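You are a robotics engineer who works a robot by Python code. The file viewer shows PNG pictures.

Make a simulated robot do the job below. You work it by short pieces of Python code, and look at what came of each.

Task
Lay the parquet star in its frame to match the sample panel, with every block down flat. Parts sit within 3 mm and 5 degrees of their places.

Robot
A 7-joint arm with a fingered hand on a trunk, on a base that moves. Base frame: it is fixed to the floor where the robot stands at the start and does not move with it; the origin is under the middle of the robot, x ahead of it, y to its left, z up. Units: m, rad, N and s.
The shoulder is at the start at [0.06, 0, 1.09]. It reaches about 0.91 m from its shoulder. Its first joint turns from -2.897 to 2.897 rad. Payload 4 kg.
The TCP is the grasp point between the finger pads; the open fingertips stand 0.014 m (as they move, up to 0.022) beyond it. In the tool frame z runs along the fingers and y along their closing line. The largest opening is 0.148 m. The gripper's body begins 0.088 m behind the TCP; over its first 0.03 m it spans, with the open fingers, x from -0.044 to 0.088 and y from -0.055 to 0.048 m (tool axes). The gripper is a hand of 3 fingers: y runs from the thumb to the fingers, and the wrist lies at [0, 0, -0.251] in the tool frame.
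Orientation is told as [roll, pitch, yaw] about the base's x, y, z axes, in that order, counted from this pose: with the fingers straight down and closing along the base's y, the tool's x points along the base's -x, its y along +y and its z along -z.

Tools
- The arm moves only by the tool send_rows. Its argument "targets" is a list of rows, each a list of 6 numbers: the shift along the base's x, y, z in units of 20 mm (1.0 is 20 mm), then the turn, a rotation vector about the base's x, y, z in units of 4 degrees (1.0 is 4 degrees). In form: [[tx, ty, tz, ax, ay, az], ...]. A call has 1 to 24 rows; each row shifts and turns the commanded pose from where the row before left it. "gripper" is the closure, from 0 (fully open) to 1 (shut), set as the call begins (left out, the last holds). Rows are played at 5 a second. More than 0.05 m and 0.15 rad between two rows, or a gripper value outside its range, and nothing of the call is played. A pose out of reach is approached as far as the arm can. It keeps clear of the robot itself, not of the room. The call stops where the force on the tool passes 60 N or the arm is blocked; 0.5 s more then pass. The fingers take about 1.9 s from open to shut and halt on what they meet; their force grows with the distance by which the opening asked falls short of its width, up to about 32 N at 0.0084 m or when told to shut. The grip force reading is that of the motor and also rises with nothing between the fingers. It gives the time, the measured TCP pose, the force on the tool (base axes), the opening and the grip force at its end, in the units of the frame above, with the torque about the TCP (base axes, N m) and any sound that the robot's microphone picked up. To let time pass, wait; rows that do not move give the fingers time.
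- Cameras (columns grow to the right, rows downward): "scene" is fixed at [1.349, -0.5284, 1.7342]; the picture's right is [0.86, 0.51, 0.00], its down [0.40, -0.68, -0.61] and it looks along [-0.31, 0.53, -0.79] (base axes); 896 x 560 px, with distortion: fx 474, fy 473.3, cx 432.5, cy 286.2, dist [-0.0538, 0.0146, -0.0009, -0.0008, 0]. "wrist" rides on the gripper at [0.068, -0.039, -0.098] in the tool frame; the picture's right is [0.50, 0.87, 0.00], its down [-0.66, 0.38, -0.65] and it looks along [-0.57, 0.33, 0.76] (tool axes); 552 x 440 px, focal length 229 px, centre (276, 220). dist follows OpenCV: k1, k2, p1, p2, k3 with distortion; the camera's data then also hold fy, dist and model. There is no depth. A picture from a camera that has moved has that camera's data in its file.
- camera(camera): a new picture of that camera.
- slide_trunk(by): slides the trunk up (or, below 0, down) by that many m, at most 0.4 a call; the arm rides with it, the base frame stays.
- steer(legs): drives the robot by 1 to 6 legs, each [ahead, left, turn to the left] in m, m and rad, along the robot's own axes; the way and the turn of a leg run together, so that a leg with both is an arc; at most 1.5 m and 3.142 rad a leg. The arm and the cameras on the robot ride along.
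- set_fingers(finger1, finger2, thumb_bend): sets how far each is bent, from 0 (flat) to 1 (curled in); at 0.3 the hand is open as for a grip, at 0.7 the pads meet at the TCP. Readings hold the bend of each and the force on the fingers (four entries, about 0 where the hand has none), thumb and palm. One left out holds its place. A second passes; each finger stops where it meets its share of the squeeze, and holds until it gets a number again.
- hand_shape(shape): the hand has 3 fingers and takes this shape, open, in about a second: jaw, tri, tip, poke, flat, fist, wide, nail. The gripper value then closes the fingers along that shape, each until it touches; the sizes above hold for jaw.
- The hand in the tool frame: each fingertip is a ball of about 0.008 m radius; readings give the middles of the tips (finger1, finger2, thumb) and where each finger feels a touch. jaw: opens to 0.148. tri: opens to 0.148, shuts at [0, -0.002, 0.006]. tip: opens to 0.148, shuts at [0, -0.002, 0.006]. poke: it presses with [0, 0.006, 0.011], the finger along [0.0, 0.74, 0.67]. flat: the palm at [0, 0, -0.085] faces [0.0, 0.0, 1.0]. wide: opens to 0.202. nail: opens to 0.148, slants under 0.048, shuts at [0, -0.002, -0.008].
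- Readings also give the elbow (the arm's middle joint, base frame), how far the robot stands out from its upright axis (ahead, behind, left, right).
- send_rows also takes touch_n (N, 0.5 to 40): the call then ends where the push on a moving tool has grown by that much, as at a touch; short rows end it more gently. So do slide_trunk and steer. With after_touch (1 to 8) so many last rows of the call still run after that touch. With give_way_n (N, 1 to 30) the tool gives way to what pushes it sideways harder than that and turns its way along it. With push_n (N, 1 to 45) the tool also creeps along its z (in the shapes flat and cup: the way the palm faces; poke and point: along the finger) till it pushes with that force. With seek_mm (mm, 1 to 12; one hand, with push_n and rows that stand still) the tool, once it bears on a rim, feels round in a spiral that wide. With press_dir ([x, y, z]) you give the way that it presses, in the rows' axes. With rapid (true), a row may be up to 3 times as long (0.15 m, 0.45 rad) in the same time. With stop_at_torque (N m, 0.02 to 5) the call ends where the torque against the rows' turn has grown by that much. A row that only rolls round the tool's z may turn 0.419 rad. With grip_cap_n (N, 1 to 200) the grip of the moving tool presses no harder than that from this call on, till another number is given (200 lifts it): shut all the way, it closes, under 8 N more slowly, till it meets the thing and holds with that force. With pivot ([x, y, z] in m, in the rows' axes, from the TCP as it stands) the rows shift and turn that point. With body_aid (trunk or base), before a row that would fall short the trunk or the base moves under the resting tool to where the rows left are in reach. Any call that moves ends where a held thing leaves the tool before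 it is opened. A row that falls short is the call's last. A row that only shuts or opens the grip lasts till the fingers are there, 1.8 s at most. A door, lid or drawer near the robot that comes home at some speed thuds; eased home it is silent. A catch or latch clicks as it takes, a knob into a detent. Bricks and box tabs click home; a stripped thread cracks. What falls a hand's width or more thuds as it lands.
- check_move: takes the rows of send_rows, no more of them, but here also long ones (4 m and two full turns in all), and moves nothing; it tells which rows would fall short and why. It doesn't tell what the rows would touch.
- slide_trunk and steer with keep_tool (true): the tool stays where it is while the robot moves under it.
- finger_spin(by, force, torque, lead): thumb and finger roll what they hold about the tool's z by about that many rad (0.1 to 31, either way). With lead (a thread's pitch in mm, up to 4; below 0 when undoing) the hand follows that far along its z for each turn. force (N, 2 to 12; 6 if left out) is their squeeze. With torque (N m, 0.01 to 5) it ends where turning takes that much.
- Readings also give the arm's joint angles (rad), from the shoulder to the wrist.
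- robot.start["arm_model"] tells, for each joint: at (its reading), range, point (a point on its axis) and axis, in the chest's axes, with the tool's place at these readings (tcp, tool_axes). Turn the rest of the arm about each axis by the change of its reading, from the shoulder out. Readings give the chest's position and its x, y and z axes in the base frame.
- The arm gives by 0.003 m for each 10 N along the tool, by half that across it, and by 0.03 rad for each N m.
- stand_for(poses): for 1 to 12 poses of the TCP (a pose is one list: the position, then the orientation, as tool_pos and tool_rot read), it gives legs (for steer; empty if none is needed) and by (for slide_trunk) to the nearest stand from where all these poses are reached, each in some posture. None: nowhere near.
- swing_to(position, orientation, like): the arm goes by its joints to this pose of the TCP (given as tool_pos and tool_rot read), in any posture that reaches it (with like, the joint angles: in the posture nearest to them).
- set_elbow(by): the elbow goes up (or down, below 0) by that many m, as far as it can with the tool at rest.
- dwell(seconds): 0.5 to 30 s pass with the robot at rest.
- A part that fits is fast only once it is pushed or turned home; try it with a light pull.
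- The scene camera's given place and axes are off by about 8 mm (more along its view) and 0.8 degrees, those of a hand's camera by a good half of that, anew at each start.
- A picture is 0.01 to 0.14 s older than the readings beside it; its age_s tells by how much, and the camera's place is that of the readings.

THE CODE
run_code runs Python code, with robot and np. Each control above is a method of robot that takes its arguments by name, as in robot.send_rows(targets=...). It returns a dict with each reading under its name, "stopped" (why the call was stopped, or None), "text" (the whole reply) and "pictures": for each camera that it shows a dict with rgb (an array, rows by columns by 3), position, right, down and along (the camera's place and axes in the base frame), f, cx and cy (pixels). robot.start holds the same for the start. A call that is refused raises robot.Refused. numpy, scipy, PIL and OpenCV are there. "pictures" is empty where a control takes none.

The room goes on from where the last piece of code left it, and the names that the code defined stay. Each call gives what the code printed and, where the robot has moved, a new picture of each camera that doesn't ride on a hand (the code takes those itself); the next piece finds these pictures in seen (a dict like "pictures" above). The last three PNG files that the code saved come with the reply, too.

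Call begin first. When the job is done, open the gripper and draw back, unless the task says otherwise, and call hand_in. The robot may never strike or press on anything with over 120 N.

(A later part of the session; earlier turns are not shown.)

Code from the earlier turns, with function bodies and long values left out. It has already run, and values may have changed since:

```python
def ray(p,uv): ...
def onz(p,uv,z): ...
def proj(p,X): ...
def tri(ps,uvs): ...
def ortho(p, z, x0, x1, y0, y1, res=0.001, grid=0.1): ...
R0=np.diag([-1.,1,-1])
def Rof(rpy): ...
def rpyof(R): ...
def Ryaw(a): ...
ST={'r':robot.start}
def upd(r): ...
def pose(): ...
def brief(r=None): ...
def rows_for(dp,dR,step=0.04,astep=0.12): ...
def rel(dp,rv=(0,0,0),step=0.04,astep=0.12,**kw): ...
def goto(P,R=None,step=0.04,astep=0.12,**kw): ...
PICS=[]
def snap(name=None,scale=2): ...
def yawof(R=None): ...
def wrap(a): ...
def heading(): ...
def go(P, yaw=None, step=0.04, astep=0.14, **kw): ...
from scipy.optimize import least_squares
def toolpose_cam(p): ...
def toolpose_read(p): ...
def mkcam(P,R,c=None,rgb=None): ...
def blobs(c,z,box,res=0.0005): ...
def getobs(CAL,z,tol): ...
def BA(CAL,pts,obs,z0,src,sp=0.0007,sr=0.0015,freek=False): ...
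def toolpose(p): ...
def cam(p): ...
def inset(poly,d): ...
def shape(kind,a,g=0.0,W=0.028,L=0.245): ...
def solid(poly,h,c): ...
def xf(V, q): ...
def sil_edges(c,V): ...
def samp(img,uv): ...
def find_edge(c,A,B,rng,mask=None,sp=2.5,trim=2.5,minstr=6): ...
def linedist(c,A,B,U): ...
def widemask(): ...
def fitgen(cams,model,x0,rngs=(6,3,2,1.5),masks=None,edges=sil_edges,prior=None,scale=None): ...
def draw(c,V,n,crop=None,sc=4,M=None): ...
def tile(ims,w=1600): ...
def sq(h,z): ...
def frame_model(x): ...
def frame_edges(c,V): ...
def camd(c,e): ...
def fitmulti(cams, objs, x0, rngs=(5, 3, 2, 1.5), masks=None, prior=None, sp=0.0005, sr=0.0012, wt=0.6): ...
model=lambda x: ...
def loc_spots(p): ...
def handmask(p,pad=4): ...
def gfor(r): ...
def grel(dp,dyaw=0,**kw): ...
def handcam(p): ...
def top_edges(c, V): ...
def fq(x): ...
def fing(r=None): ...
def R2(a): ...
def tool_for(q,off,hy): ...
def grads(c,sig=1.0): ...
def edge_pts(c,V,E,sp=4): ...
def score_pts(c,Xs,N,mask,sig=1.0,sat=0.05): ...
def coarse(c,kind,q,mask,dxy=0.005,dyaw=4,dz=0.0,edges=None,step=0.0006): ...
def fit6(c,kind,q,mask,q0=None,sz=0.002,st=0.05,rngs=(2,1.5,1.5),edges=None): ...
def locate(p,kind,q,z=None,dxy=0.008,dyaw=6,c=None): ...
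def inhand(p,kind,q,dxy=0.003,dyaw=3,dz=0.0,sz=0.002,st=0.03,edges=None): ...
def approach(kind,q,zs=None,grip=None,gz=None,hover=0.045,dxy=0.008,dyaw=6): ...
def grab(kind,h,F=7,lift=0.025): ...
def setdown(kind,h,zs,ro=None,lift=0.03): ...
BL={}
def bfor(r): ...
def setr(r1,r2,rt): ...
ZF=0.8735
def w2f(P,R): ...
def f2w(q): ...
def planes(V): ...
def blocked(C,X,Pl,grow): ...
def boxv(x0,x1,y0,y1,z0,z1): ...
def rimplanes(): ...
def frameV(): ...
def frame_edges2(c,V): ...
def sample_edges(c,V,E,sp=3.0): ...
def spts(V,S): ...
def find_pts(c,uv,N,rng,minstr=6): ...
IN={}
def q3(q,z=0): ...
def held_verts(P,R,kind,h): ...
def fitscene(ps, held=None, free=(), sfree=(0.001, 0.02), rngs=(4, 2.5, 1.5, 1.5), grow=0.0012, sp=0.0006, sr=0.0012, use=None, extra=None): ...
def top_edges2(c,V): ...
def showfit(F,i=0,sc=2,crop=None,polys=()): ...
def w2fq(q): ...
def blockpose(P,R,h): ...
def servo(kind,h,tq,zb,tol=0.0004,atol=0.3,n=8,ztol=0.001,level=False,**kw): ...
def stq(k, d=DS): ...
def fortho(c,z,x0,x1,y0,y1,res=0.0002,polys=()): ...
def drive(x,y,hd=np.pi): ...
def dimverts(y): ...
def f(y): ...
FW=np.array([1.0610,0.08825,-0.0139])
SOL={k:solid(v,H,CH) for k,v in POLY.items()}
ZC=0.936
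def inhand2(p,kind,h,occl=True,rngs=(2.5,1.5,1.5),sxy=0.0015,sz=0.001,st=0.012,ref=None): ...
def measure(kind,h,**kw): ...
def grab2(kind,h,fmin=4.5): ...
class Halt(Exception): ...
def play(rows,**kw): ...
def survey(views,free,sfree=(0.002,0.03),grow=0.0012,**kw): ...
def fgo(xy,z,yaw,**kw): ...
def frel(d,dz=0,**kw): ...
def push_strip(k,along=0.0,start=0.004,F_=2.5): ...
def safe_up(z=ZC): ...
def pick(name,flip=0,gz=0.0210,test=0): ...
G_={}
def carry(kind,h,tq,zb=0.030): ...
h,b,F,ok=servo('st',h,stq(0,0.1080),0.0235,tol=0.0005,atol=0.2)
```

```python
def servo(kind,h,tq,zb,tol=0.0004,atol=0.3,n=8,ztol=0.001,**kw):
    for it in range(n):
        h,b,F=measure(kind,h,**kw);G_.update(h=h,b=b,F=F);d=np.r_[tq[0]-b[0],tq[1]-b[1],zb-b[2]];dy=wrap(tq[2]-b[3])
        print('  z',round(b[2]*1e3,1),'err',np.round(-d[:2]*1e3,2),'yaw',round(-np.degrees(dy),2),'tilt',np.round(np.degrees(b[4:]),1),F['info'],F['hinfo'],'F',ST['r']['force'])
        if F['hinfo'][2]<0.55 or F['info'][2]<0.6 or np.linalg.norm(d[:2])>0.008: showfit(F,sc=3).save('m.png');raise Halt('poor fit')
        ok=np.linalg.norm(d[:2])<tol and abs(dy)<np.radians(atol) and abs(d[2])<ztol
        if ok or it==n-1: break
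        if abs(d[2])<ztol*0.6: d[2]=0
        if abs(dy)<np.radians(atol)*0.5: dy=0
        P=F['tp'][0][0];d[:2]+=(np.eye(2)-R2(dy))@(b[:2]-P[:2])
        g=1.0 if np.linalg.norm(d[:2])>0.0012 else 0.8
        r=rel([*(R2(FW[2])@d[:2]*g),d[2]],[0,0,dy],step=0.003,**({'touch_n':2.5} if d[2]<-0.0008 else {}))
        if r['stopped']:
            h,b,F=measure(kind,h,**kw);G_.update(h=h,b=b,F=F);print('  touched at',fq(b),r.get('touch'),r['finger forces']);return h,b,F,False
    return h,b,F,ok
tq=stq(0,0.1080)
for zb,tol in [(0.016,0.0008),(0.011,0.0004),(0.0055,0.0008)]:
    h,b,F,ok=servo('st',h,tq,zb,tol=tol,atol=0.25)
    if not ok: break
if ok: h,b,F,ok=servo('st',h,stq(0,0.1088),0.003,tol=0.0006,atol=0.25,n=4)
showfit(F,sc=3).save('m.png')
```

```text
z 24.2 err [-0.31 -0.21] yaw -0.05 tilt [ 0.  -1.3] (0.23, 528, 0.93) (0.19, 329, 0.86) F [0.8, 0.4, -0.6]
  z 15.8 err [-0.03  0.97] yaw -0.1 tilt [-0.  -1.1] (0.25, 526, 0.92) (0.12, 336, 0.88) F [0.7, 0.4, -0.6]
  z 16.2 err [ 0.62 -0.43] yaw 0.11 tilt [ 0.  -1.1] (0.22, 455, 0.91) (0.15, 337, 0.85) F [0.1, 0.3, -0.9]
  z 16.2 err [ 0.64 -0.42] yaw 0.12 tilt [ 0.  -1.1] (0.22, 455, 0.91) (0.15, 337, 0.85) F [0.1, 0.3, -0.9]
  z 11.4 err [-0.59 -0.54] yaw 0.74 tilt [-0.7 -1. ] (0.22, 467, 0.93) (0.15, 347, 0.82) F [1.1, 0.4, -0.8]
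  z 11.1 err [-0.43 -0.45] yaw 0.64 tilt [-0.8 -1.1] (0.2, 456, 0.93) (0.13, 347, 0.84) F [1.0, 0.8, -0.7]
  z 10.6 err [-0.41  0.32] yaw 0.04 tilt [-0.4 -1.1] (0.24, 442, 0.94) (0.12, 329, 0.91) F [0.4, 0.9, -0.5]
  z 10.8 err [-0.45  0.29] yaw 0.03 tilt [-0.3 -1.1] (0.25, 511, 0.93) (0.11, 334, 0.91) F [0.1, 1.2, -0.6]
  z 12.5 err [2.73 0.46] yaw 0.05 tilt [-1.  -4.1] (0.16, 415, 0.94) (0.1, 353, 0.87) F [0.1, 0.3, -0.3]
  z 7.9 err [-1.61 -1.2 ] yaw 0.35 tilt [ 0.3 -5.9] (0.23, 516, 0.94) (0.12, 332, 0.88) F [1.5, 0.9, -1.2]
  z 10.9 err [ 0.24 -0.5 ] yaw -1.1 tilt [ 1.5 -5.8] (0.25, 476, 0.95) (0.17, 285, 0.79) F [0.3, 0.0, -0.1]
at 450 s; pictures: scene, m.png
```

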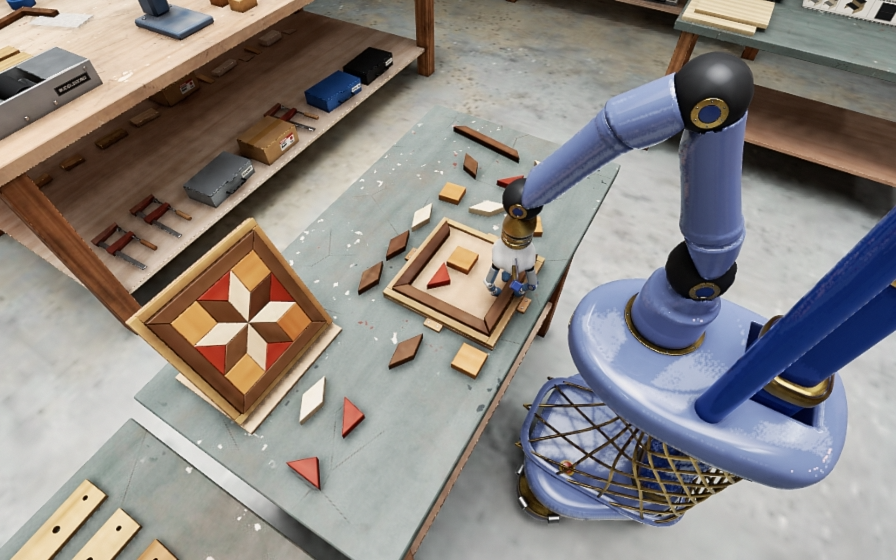

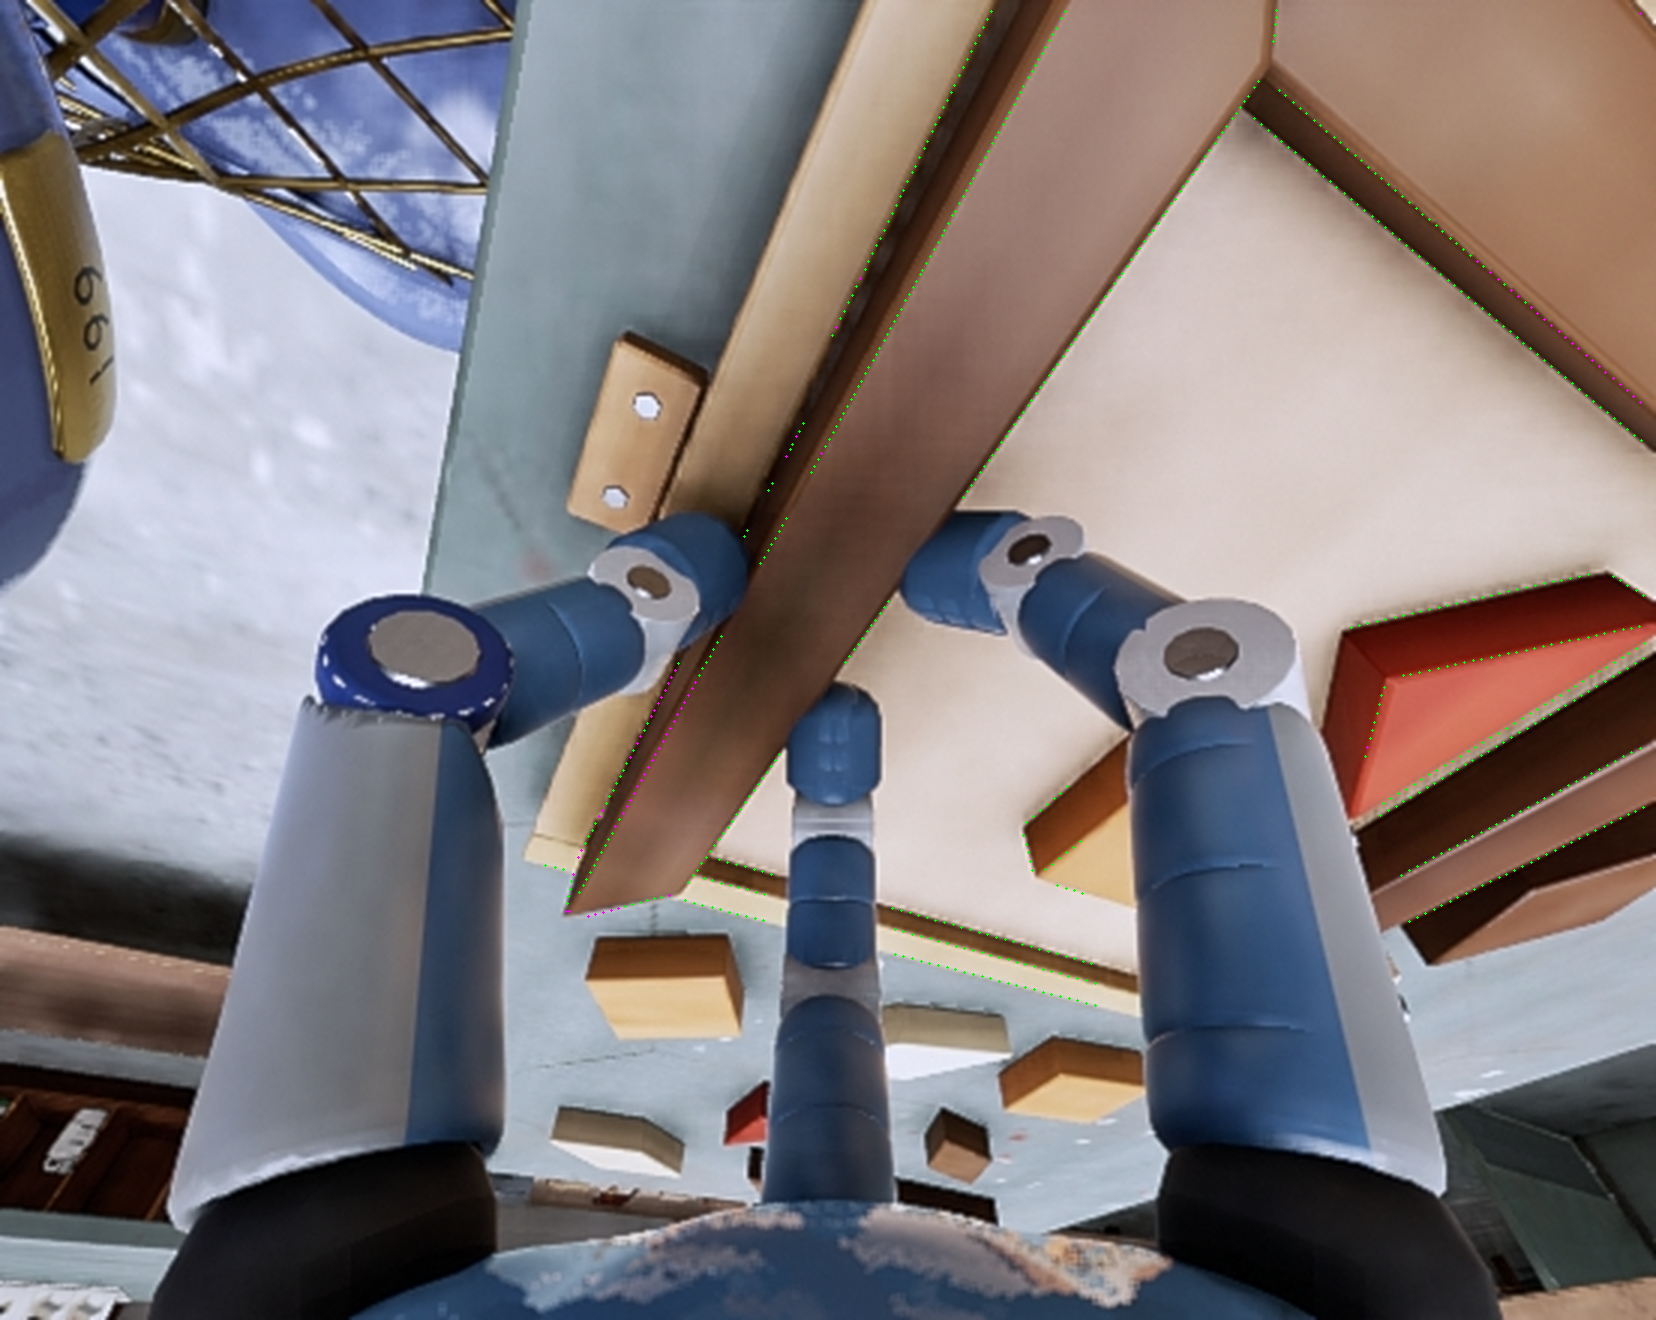

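```python
def inhand2(p,kind,h,occl=True,rngs=(2.5,1.5,1.5),sxy=0.002,sz=0.0003,ref=None,toponly=True):
    c=handcam(p);m=handmask(p,2);x=np.array(h,float);ref=G_['href'] if ref is None else ref;P,R=w2f(*toolpose(p));Rh=R@R0.T
    st=np.array([0.004,0.02 if kind=='st' else 0.008]);x[2]=ref[2];x[4]=ref[4]
    PL=(rimplanes()+[planes(xf(SOL[k_],q3(q_))) for k_,q_ in IN.values()]) if occl else [];C=Rh@c['position']+P;nb=len(SOL[kind])//3
    for rng in rngs:
        V=xf(SOL[kind],x);E=[e for e in top_edges(c,V) if not toponly or min(e)>=nb];S=sample_edges(c,V,E,2.5);X=spts(V,S);uv=proj(c,X)
        ok=~m[np.round(uv[:,1]).astype(int),np.round(uv[:,0]).astype(int)]
        for Pl in PL: ok&=~blocked(C,X@Rh.T+P,Pl,0.0015)
        S=S[ok];U,g=find_pts(c,uv[ok],S[:,3:],rng);S=S[g];U=U[g]
        raw=lambda x:((proj(c,spts(xf(SOL[kind],x),S))-U)*S[:,3:]).sum(1)
        def f(x):
            r=raw(x);k=max(.3,rng/5);return np.r_[np.sign(r)*k*np.sqrt(np.log1p((r/k)**2))/1.0,(x[:2]-ref[:2])/sxy,(x[2]-ref[2])/sz,(x[4:]-ref[4:])/st]
        x=least_squares(f,x,x_scale='jac',max_nfev=20).x
    r=raw(x);return x,(round(float(np.median(np.abs(r))),2),len(r),round(float((np.abs(r)<0.5).mean()),2)),(S,U,r)
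G_['href']=np.array([0.00013,-0.00645,-0.0212,np.radians(0.38),np.radians(-1.07),np.radians(0.16)])
for p in PICS[-12:]:
    h2,info,_=inhand2(p,'st',G_['href'],rngs=(6,4,2.5,1.5,1.5));F=fitscene([p],('st',h2));b=blockpose(*F['tp'][0],h2);print(fq(h2),info,'|',fq(b))
h=h2;fing()
```

```text
xyz [ -0.67  -6.51 -21.29] yaw,rx,ry [-1.07 -1.11 -3.5 ] (0.21, 234, 0.6) | xyz [107.67  -1.1   24.1 ] yaw,rx,ry [88.19  3.57 -1.16]
xyz [ 2.00e-02 -6.49e+00 -2.12e+01] yaw,rx,ry [ 0.15 -1.09 -1.06] (0.14, 220, 0.66) | xyz [107.66  -0.42  24.19] yaw,rx,ry [89.41  1.13 -1.11]
xyz [ -0.9   -6.49 -21.23] yaw,rx,ry [-1.42 -1.12 -4.29] (0.19, 241, 0.64) | xyz [108.02  -0.13  15.83] yaw,rx,ry [87.83  4.29 -1.28]
xyz [ -0.87  -6.49 -21.26] yaw,rx,ry [-1.21 -1.12 -4.28] (0.22, 241, 0.62) | xyz [108.3   -1.6   16.01] yaw,rx,ry [88.03  4.32 -1.22]
xyz [ -0.84  -6.49 -21.26] yaw,rx,ry [-1.2  -1.12 -4.26] (0.23, 239, 0.62) | xyz [108.3   -1.58  16.  ] yaw,rx,ry [88.04  4.3  -1.22]
xyz [ -0.95  -6.5  -21.28] yaw,rx,ry [-0.11 -1.12 -3.54] (0.25, 241, 0.61) | xyz [107.11  -1.59  11.23] yaw,rx,ry [88.77  3.56 -1.31]
xyz [ -0.93  -6.49 -21.34] yaw,rx,ry [ 0.18 -1.13 -3.38] (0.24, 240, 0.6) | xyz [107.17  -1.46  10.85] yaw,rx,ry [88.73  3.38 -1.33]
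xyz [ -0.87  -6.49 -21.32] yaw,rx,ry [ 0.55 -1.13 -3.9 ] (0.24, 239, 0.61) | xyz [107.58  -0.71  10.51] yaw,rx,ry [88.13  3.84 -1.41]
xyz [ -0.85  -6.5  -21.31] yaw,rx,ry [ 0.56 -1.13 -3.95] (0.27, 244, 0.59) | xyz [107.5   -0.69  10.65] yaw,rx,ry [88.15  3.89 -1.39]
xyz [  0.96  -6.47 -21.2 ] yaw,rx,ry [ 0.01 -1.11 -4.33] (0.21, 238, 0.62) | xyz [109.3    0.86  11.35] yaw,rx,ry [87.59  4.26 -1.37]
xyz [  0.94  -6.46 -21.43] yaw,rx,ry [ 1.41 -1.14 -3.35] (0.28, 234, 0.56) | xyz [106.18   0.48   9.47] yaw,rx,ry [89.    3.31 -1.42]
xyz [ -0.87  -6.59 -21.3 ] yaw,rx,ry [ 0.6  -1.12 -4.45] (0.24, 240, 0.63) | xyz [107.99  -0.72  12.4 ] yaw,rx,ry [87.72  4.39 -1.42]
  w 0.0269 gf 6.7 ff [3.4, 3.5, 0.1, 0.0, 7.1, 0.0] tips [[0.0211, 0.0118, 0.0079], [-0.0192, 0.0129, 0.0065], [-0.0002, -0.0251, 0.0062]] touch [[0.0216, 0.0057, 0.0069], [-0.0201, 0.0068, 0.0057], [-0.0004, -0.0192, 0.0061]]
at 450 s; pictures: none, as the robot has not moved
```

```python
inhand1=inhand2
def inhand2(p,kind,h,**kw):
    ref=G_['href'];best=None;starts=[ref,np.array(h)]
    def run(s):
        x,info,pts=inhand1(p,kind,s,rngs=(2,1.5,1.5),**kw);sc=np.exp(-0.5*(pts[2]/0.4)**2).sum();return sc,x,info,pts
    res=[run(s) for s in starts];best=max(res,key=lambda t:t[0])
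    if best[2][2]<0.85:
        for d in ([0,0,0,0.008,0,0],[0,0,0,-0.008,0,0],[0,0,0,0,0,0.012],[0,0,0,0,0,-0.012],[0.001,0,0,0,0,0],[-0.001,0,0,0,0,0],[0,0.001,0,0,0,0],[0,-0.001,0,0,0,0]):
            res.append(run(best[1]+np.array(d)*([1,1,1,1,1,1] if kind=='st' else [1,1,1,2.5,1,1])))
        best=max(res,key=lambda t:t[0])
    return best[1:]
h2=G_['href']
for p in PICS[-12:]:
    h2,info,_=inhand2(p,'st',h2);F=fitscene([p],('st',h2));b=blockpose(*F['tp'][0],h2);print(fq(h2),info,'|',fq(b))
h=h2
```

```text
xyz [  0.22  -6.37 -21.29] yaw,rx,ry [ 0.8  -1.13  0.16] (0.13, 240, 0.94) | xyz [107.54  -0.21  24.11] yaw,rx,ry [ 9.005e+01 -9.000e-02 -1.130e+00]
xyz [  0.23  -6.36 -21.3 ] yaw,rx,ry [ 0.8  -1.13  0.18] (0.13, 240, 0.94) | xyz [107.54  -0.21  24.11] yaw,rx,ry [90.06 -0.1  -1.13]
xyz [  0.25  -6.42 -21.23] yaw,rx,ry [ 0.78 -1.1   0.19] (0.1, 242, 0.95) | xyz [107.98   1.    15.82] yaw,rx,ry [90.01 -0.19 -1.19]
xyz [  0.27  -6.41 -21.23] yaw,rx,ry [ 0.94 -1.1   0.11] (0.11, 241, 0.94) | xyz [108.6   -0.39  16.16] yaw,rx,ry [90.22 -0.1  -1.12]
xyz [  0.27  -6.42 -21.22] yaw,rx,ry [ 0.93 -1.1   0.1 ] (0.11, 241, 0.93) | xyz [108.6   -0.39  16.15] yaw,rx,ry [ 9.022e+01 -9.000e-02 -1.120e+00]
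xyz [  0.08  -6.47 -21.19] yaw,rx,ry [ 1.96 -1.07  0.86] (0.1, 239, 0.95) | xyz [107.35  -0.5   11.39] yaw,rx,ry [90.88 -0.86 -1.16]
xyz [  0.03  -6.47 -21.21] yaw,rx,ry [ 2.17 -1.07  0.86] (0.1, 238, 0.92) | xyz [107.49  -0.43  11.08] yaw,rx,ry [90.75 -0.88 -1.15]
xyz [  0.15  -6.46 -21.18] yaw,rx,ry [ 2.54 -1.07  0.4 ] (0.09, 238, 0.94) | xyz [108.08   0.39  10.77] yaw,rx,ry [90.14 -0.49 -1.14]
xyz [  0.18  -6.47 -21.18] yaw,rx,ry [ 2.53 -1.07  0.33] (0.1, 238, 0.92) | xyz [107.64   0.36  10.81] yaw,rx,ry [90.13 -0.39 -1.14]
xyz [  0.19  -6.41 -21.22] yaw,rx,ry [ 2.15 -1.1   0.21] (0.1, 239, 0.92) | xyz [109.58   0.13  11.41] yaw,rx,ry [89.75 -0.31 -1.14]
xyz [ -0.    -6.58 -21.16] yaw,rx,ry [ 3.24 -1.06  0.73] (0.09, 238, 0.95) | xyz [106.25  -0.47   9.72] yaw,rx,ry [90.82 -0.76 -1.16]
xyz [  0.21  -6.48 -21.2 ] yaw,rx,ry [ 2.61 -1.09 -0.16] (0.1, 239, 0.95) | xyz [108.36   0.44  12.61] yaw,rx,ry [ 8.976e+01  7.000e-02 -1.150e+00]
at 450 s; pictures: none, as the robot has not moved
```

```python
G_['href'][3]=h[3]
tq=stq(0,0.1084)+[0,0.0004,0]
h,b,F,ok=servo('st',h,tq,0.0105,tol=0.0005,atol=0.25,n=4)
h,b,F,ok=servo('st',h,tq,0.0055,tol=0.001,atol=0.4,n=3)
if ok: h,b,F,ok=servo('st',h,stq(0,0.1088),0.003,tol=0.0008,atol=0.3,n=3)
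showfit(F,sc=3).save('m.png')
```

```text
z 12.6 err [-0.04  0.04] yaw -0.24 tilt [ 0.1 -1.2] (0.21, 436, 0.94) (0.11, 239, 0.95) F [0.3, 0.0, -0.1]
  z 10.6 err [-0.04 -0.15] yaw -0.15 tilt [-0.5 -1.1] (0.19, 413, 0.94) (0.1, 238, 0.95) F [0.4, 0.4, -1.1]
  z 10.6 err [-0.05 -0.15] yaw -0.14 tilt [-0.5 -1.1] (0.19, 414, 0.95) (0.1, 239, 0.94) F [0.4, 0.4, -1.1]
  z 5.7 err [-0.05 -0.12] yaw -0.23 tilt [-0.2 -1.1] (0.16, 397, 0.86) (0.11, 236, 0.94) F [-0.1, -0.8, -1.5]
  z 5.6 err [-0.48  1.11] yaw -0.18 tilt [-0.3 -1.1] (0.15, 397, 0.86) (0.1, 237, 0.95) F [-0.1, -0.8, -1.5]
  touch [1.1623, 0.0876, 0.8972] [0.0, 0.5, 0.6]
  touched at xyz [108.62   0.14   2.84] yaw,rx,ry [89.98 -0.35 -1.1 ] [[0.0197, 0.0062, 0.007], [-0.02, 0.0067, 0.006], [-0.0004, -0.0191, 0.0069]] [3.5, 3.7, 0.0, 0.0, 7.6, 0.0]
at 453 s; pictures: scene, m.png
```

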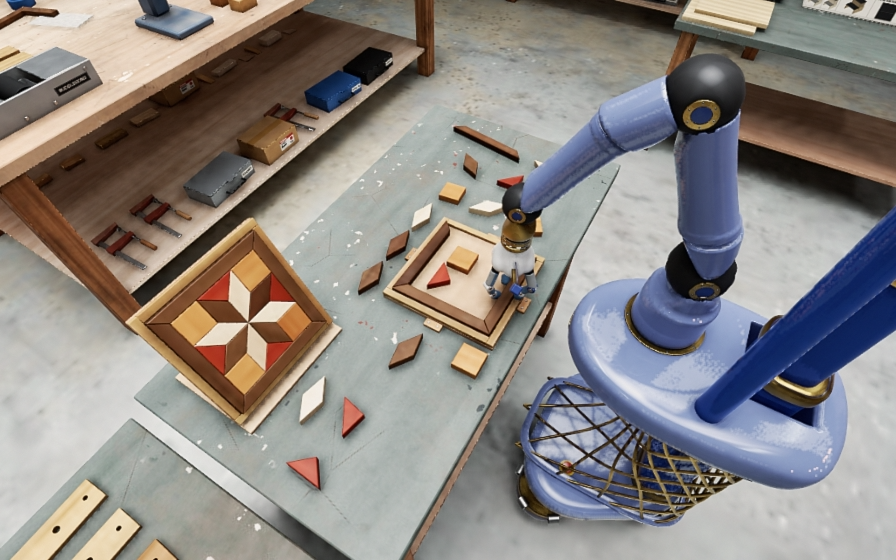

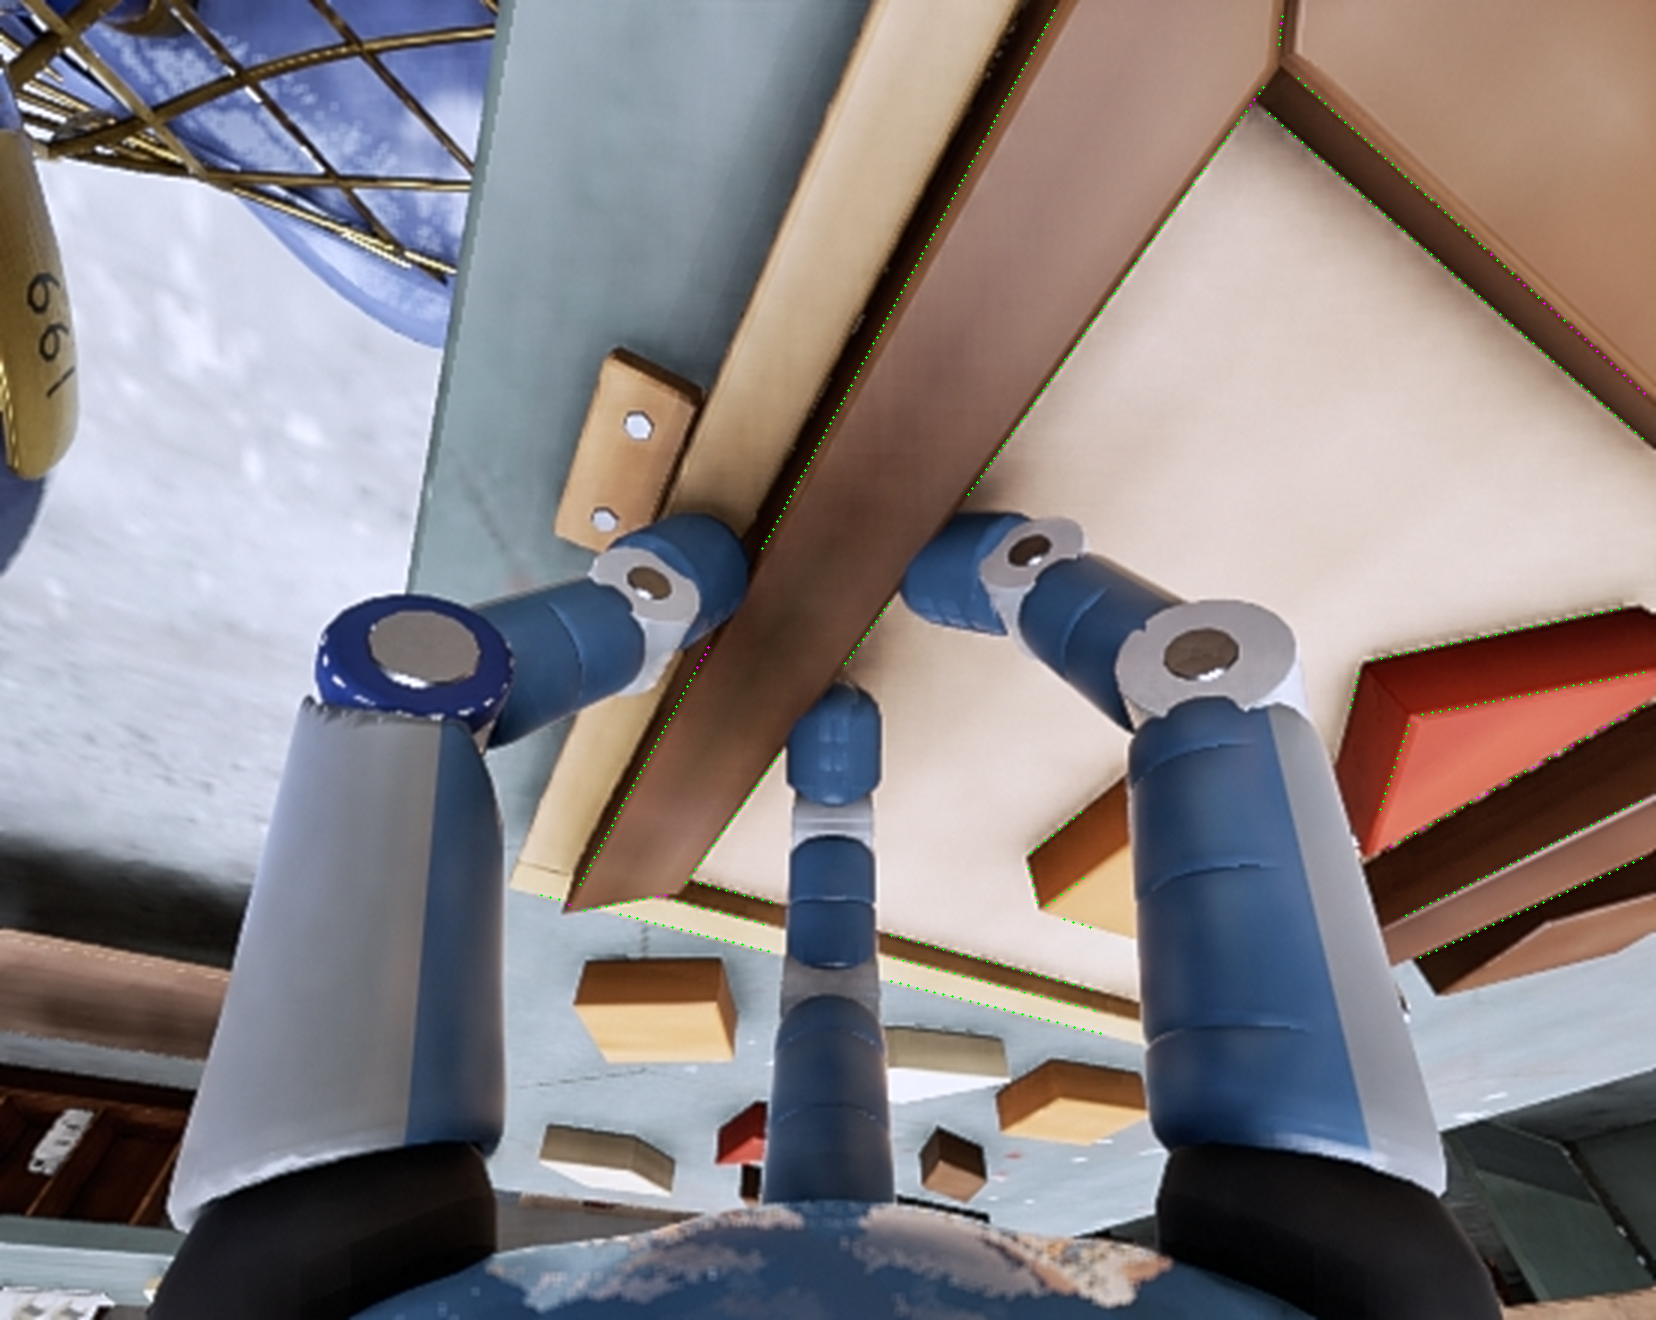

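```python
def strip_release(k):
    a=k*np.pi/2;n=np.array([np.cos(a),np.sin(a)])
    rel([0,0,0.0006]);setr(0.030,0.030,0.031);setr(0.033,0.033,0.072);rel([0,0,-0.0025])
    r=frel(n*0.008,step=0.001,touch_n=2.0);print('  pushed',r['force'],r['finger forces'])
    try: frel(-n*0.003)
    except Halt as e: print(e)
    safe_up()
strip_release(0)
IN['stD']=['st',stq(0,0.1091)];upd(robot.hand_shape(shape='wide'))
F=survey([([1.13,0.15,0.95],-50),([1.10,0.03,0.95],-100),([1.0,0.15,0.95],130),([1.06,0.09,1.0],200)],['stC','stN','stD'])
tile([showfit(F,i,sc=2,crop=(50,0,500,330)) for i in range(4)],1800).save('m.png')
```

```text
touch [1.1664, 0.0862, 0.8956] [-2.6, 0.5, 1.1]
  pushed [-2.6, 0.5, 1.1] [0.0, 2.7, 0.1, 0.1, 0.0, 0.0]
(0.11, 3781, 0.94)
   stC [-7.8000e-01 -1.0919e+02  3.0000e-02] +- [0.25 0.07 0.06]
   stN [-109.18    0.74  -89.89] +- [0.06 0.16 0.05]
   stD [ 1.090e+02 -7.000e-02  9.003e+01] +- [0.05 0.2  0.05]
at 480 s; pictures: scene, m.png
```

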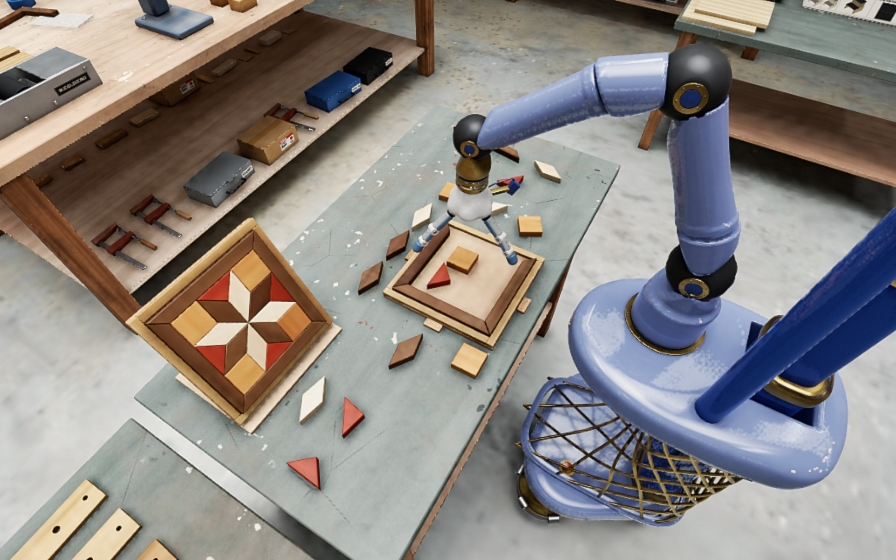

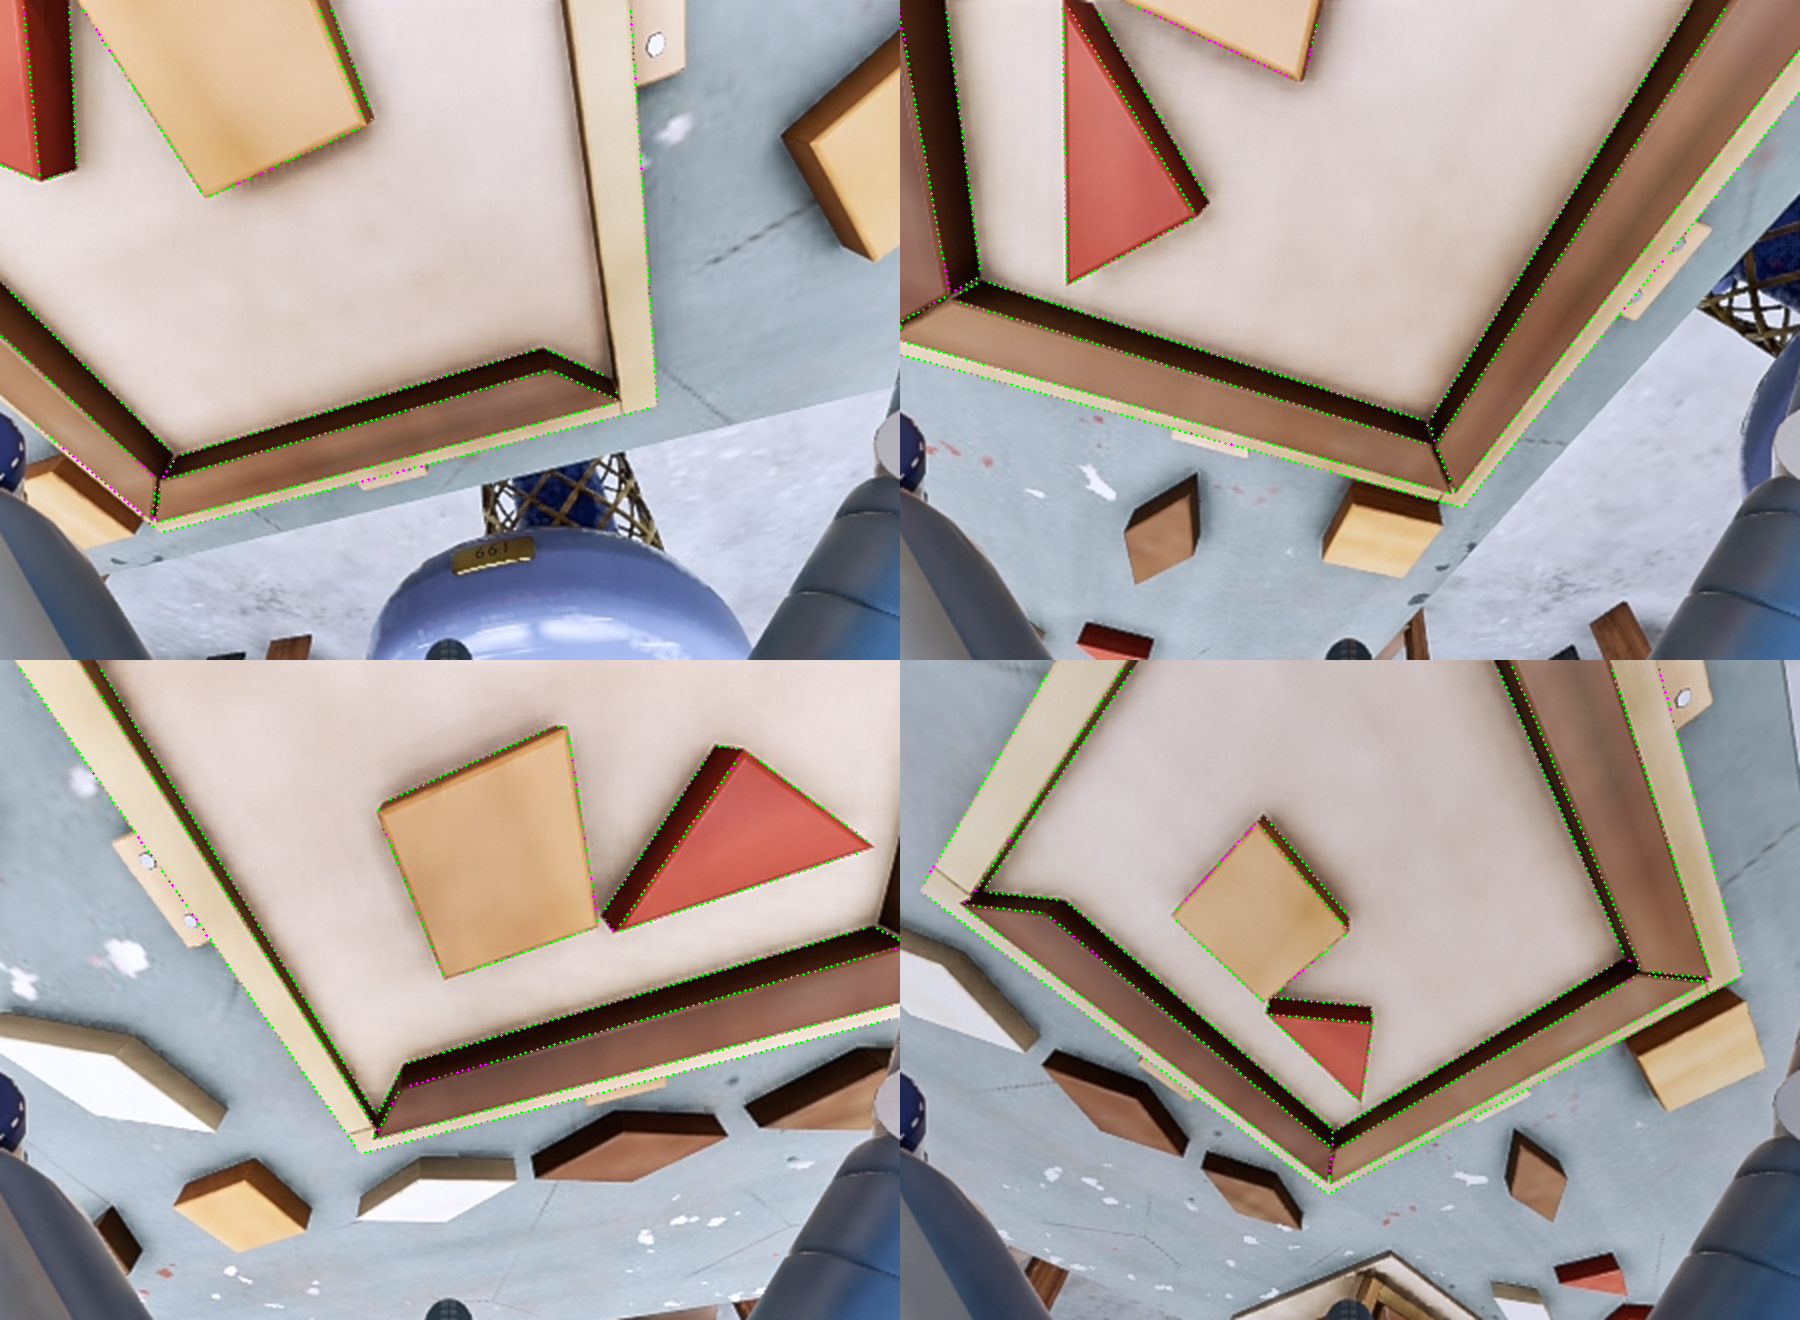

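```python
def poke_at(xy,yaw=np.pi/2,Fn=2.5,top=0.020):
    if ST['r']['shape']!='poke':
        if pose()[0][2]<ZC-0.003: safe_up()
        upd(robot.hand_shape(shape='poke'))
    tip=np.array(ST['r']['fingertips'][2]);o=R2(yaw)@np.array([-tip[0],tip[1]]);t=np.array(xy)-o
    if np.linalg.norm(w2f(*pose())[0][:2]-t)>0.004: fgo(t,max(top+0.032,pose()[0][2]-ZF if pose()[0][2]<ZC else ZC-ZF),yaw)
    fgo(t,top+0.019,yaw,step=0.008)
    r=rel([0,0,-0.012],step=0.0015,touch_n=Fn);return r
r=poke_at([-0.109,0.0],Fn=2.5);fing();print(r['tool_pos'],r['force'])
r=rel([0,0,-0.0007]);print(r['force'],r['finger forces'])
for i in range(2):
    r=frel([0,-0.001]);p=snap();F=fitscene([p],free=['stN'],sfree=(0.002,0.01));print(r['force'],np.round(F['tp'][0][0]*1e3,2),np.round(F['q']['stN']*[1e3,1e3,57.3],2),np.round(F['sdq']['stN']*1e3,2))
showfit(F).save('w.png')
safe_up();upd(robot.hand_shape(shape='wide'))
F=survey([([1.0,0.17,0.95],150),([1.0,0.14,0.95],200)],['stN'])
```

```text
touch [0.9537, 0.089, 0.9062] [-0.3, 0.1, 1.5]
  w 0.0 gf 0.1 ff [0.1, 0.1, 0.0, 0.0, 1.3, 0.0] tips [[0.0161, 0.0092, -0.0315], [-0.0165, 0.0089, -0.0321], [-0.0007, 0.0005, 0.006]] touch [None, None, [0.0013, 0.0018, 0.0155]]
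[0.9537, 0.089, 0.9062] [-0.3, 0.1, 1.5]
[-0.2, 0.2, 4.3] [0.0, 0.0, 0.0, 0.0, 3.3, 0.1]
[-0.3, 0.6, 3.9] [-106.66   -1.09   33.33] [-1.0902e+02  5.0000e-02 -9.0000e+01] [0.08 0.66 1.  ]
[-0.4, 0.9, 2.1] [-106.31   -1.6    33.08] [-108.96    0.    -90.  ] [0.08 0.64 1.  ]
(0.15, 1483, 0.95)
   stN [-109.11    0.85  -89.93] +- [0.07 0.16 0.06]
at 495 s; pictures: scene, w.png
```

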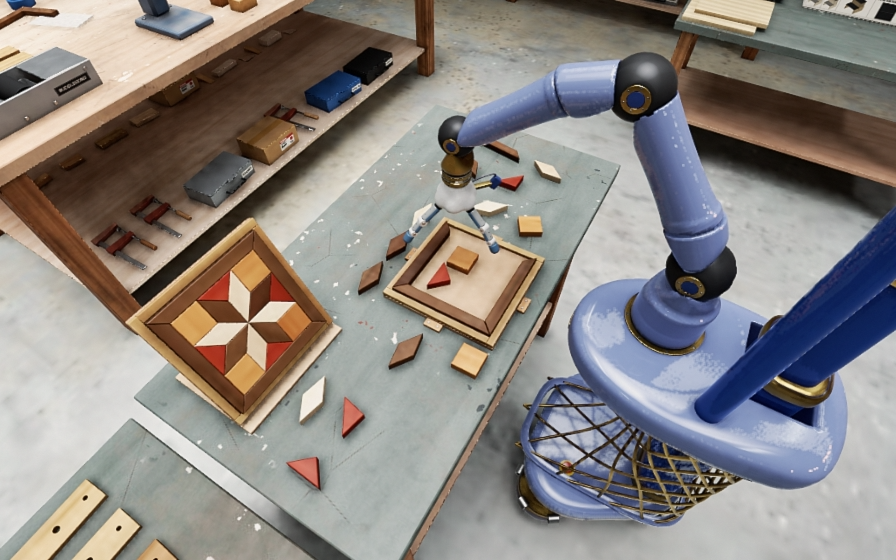

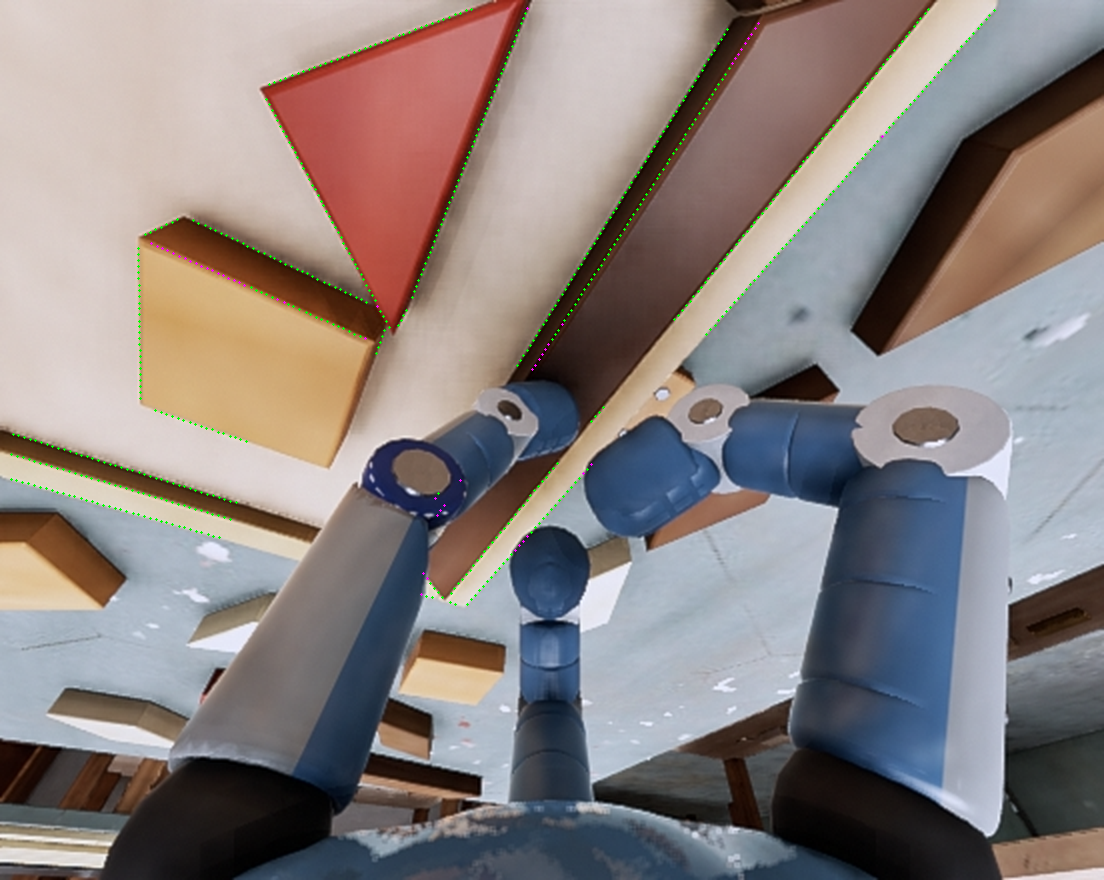

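```python
r=poke_at([-0.1085,0.06],yaw=np.radians(175),Fn=2.0)
r=rel([0,0,-0.0004]);print(r['force'],r['finger forces'])
for i in range(7):
    r=frel([0,-0.0008]);p=snap();F=fitscene([p],free=['stN'],sfree=(0.002,0.01));print(r['force'],np.round(F['tp'][0][0]*1e3,2),np.round(F['q']['stN']*[1e3,1e3,57.3],2),np.round(F['sdq']['stN']*1e3,2))
    if F['q']['stN'][1]<-0.0001 or abs(r['force'][1])>4: break
showfit(F).save('w.png')
safe_up();upd(robot.hand_shape(shape='wide'))
F=survey([([1.0,0.17,0.95],150),([1.0,0.14,0.95],200)],['stN'])
```

```text
touch [0.954, 0.1545, 0.9071] [0.4, -0.1, 0.1]
[0.5, 0.1, 0.3] [0.1, 0.0, 0.0, 0.0, 1.1, 0.1]
[-0.4, -0.5, 0.7] [-108.21   63.7    34.37] [-108.13    0.71  -89.4 ] [0.18 0.2  2.41]
[0.3, 0.1, -0.5] [-108.24   63.77   34.3 ] [-108.88    0.51  -89.93] [0.19 0.2  2.63]
[-0.5, -0.1, 0.4] [-107.78   62.95   34.27] [-108.91    0.53  -89.94] [0.19 0.2  2.62]
[-0.1, 0.2, 0.9] [-107.29   61.91   33.99] [-108.71    0.53  -89.79] [0.25 0.22 3.4 ]
[0.3, 0.2, 0.0] [-108.     61.29   34.11] [-108.69    0.47  -89.72] [0.25 0.21 3.39]
[-0.2, 0.4, 1.5] [-108.     61.     33.88] [-108.96    0.43  -89.93] [0.18 0.2  2.56]
[0.1, 1.2, 1.4] [-108.36   59.74   33.89] [-108.68    0.52  -89.71] [0.25 0.21 3.45]
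(0.15, 1479, 0.94)
   stN [-109.13    0.69  -89.92] +- [0.07 0.16 0.06]
at 509 s; pictures: scene, w.png
```

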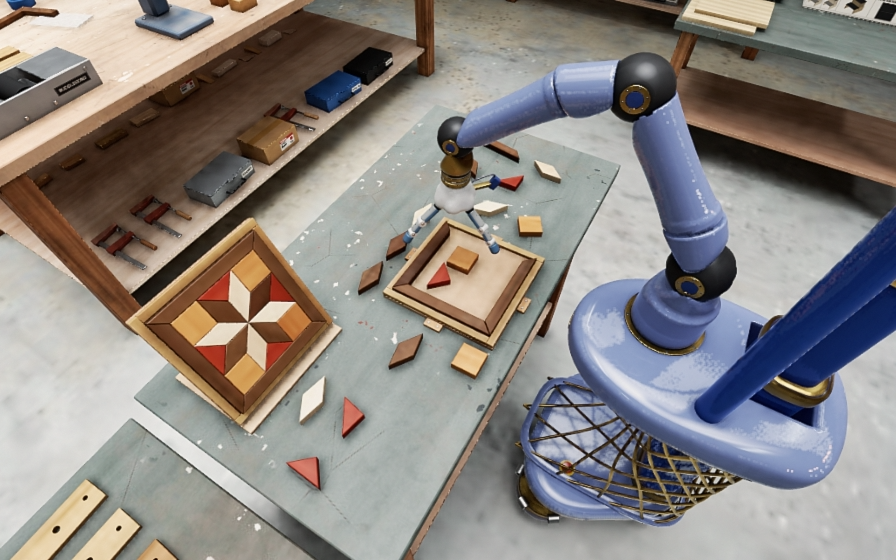

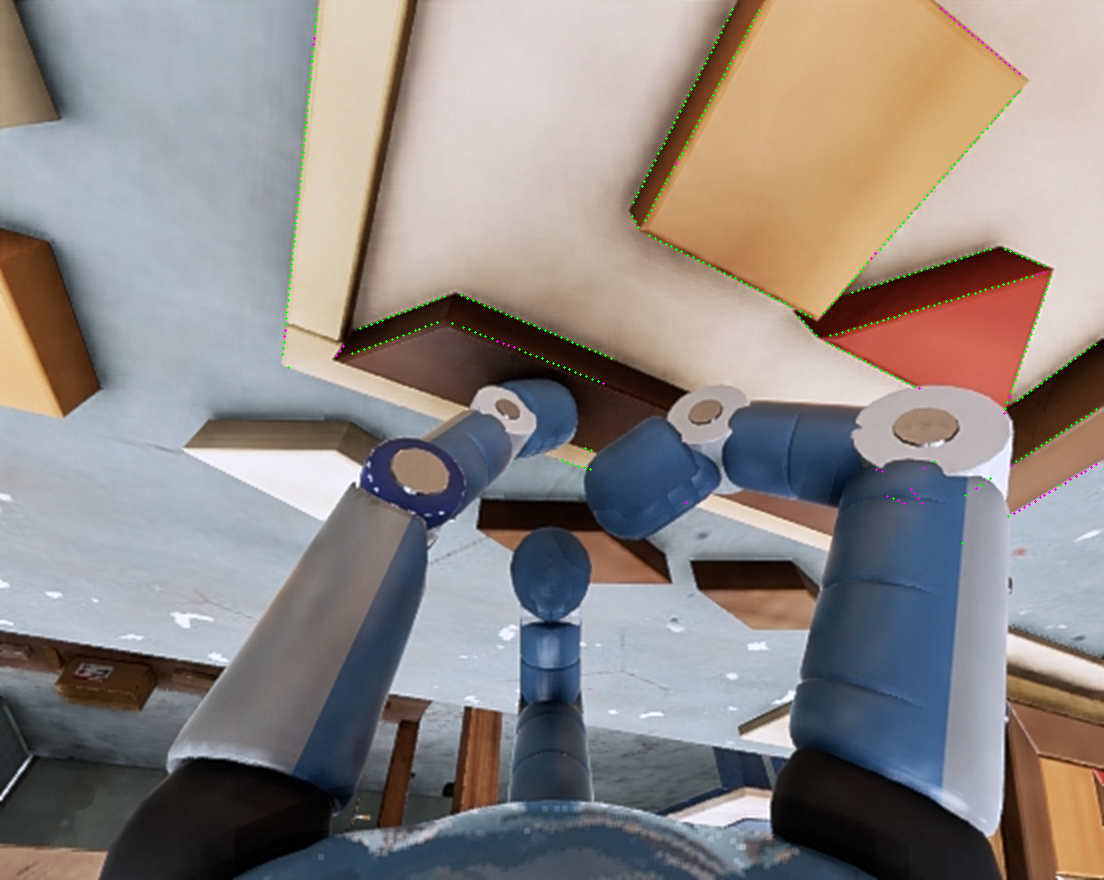

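```python
r=poke_at([-0.1085,0.06],yaw=np.radians(175),Fn=2.0)
r=upd(robot.send_rows(targets=[[0]*6]*4,push_n=4,press_dir=[0,0,-1]));print(r['force'],r['finger forces'],r['stopped'])
for i in range(8):
    r=frel([0,-0.0008],push_n=4,press_dir=[0,0,-1]);p=snap();F=fitscene([p],free=['stN'],sfree=(0.002,0.002));print(r['force'],r['finger forces'][4],np.round(F['tp'][0][0]*1e3,2),np.round(F['q']['stN']*[1e3,1e3,57.3],2))
    if F['q']['stN'][1]<-0.0002 or abs(r['force'][1])>5: break
safe_up();upd(robot.hand_shape(shape='wide'))
F=survey([([1.0,0.17,0.95],150),([1.0,0.14,0.95],200)],['stN'])
```

```text
touch [0.9506, 0.1526, 0.9074] [0.5, -0.2, 0.3]
[0.9, 0.4, 4.7] [0.0, 0.1, 0.0, 0.0, 3.9, 0.1] None
[-1.0, 1.2, 5.7] 5.3 [-110.21   63.84   33.43] [-108.83    0.28  -89.91]
[-1.2, 0.8, 6.1] 5.4 [-110.3    63.01   33.87] [-108.86    0.16  -89.93]
[1.1, 1.1, 3.8] 3.7 [-110.58   62.     34.18] [-109.      0.15  -89.93]
[-0.6, 0.7, 5.2] 5.9 [-110.26   61.5    34.  ] [-1.0881e+02 -1.0000e-01 -8.9920e+01]
[-0.8, 0.3, 2.4] 2.3 [-110.14   59.99   34.17] [-1.0887e+02 -7.0000e-02 -8.9940e+01]
[0.6, 0.1, 0.4] 0.9 [-110.35   58.34   33.11] [-108.88   -0.16  -89.91]
[-0.8, 1.0, 5.7] 5.6 [-110.32   58.75   33.45] [-108.92   -0.25  -89.91]
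(0.14, 1448, 0.95)
   stN [-109.06   -0.11  -89.92] +- [0.07 0.17 0.06]
at 525 s; pictures: scene
```

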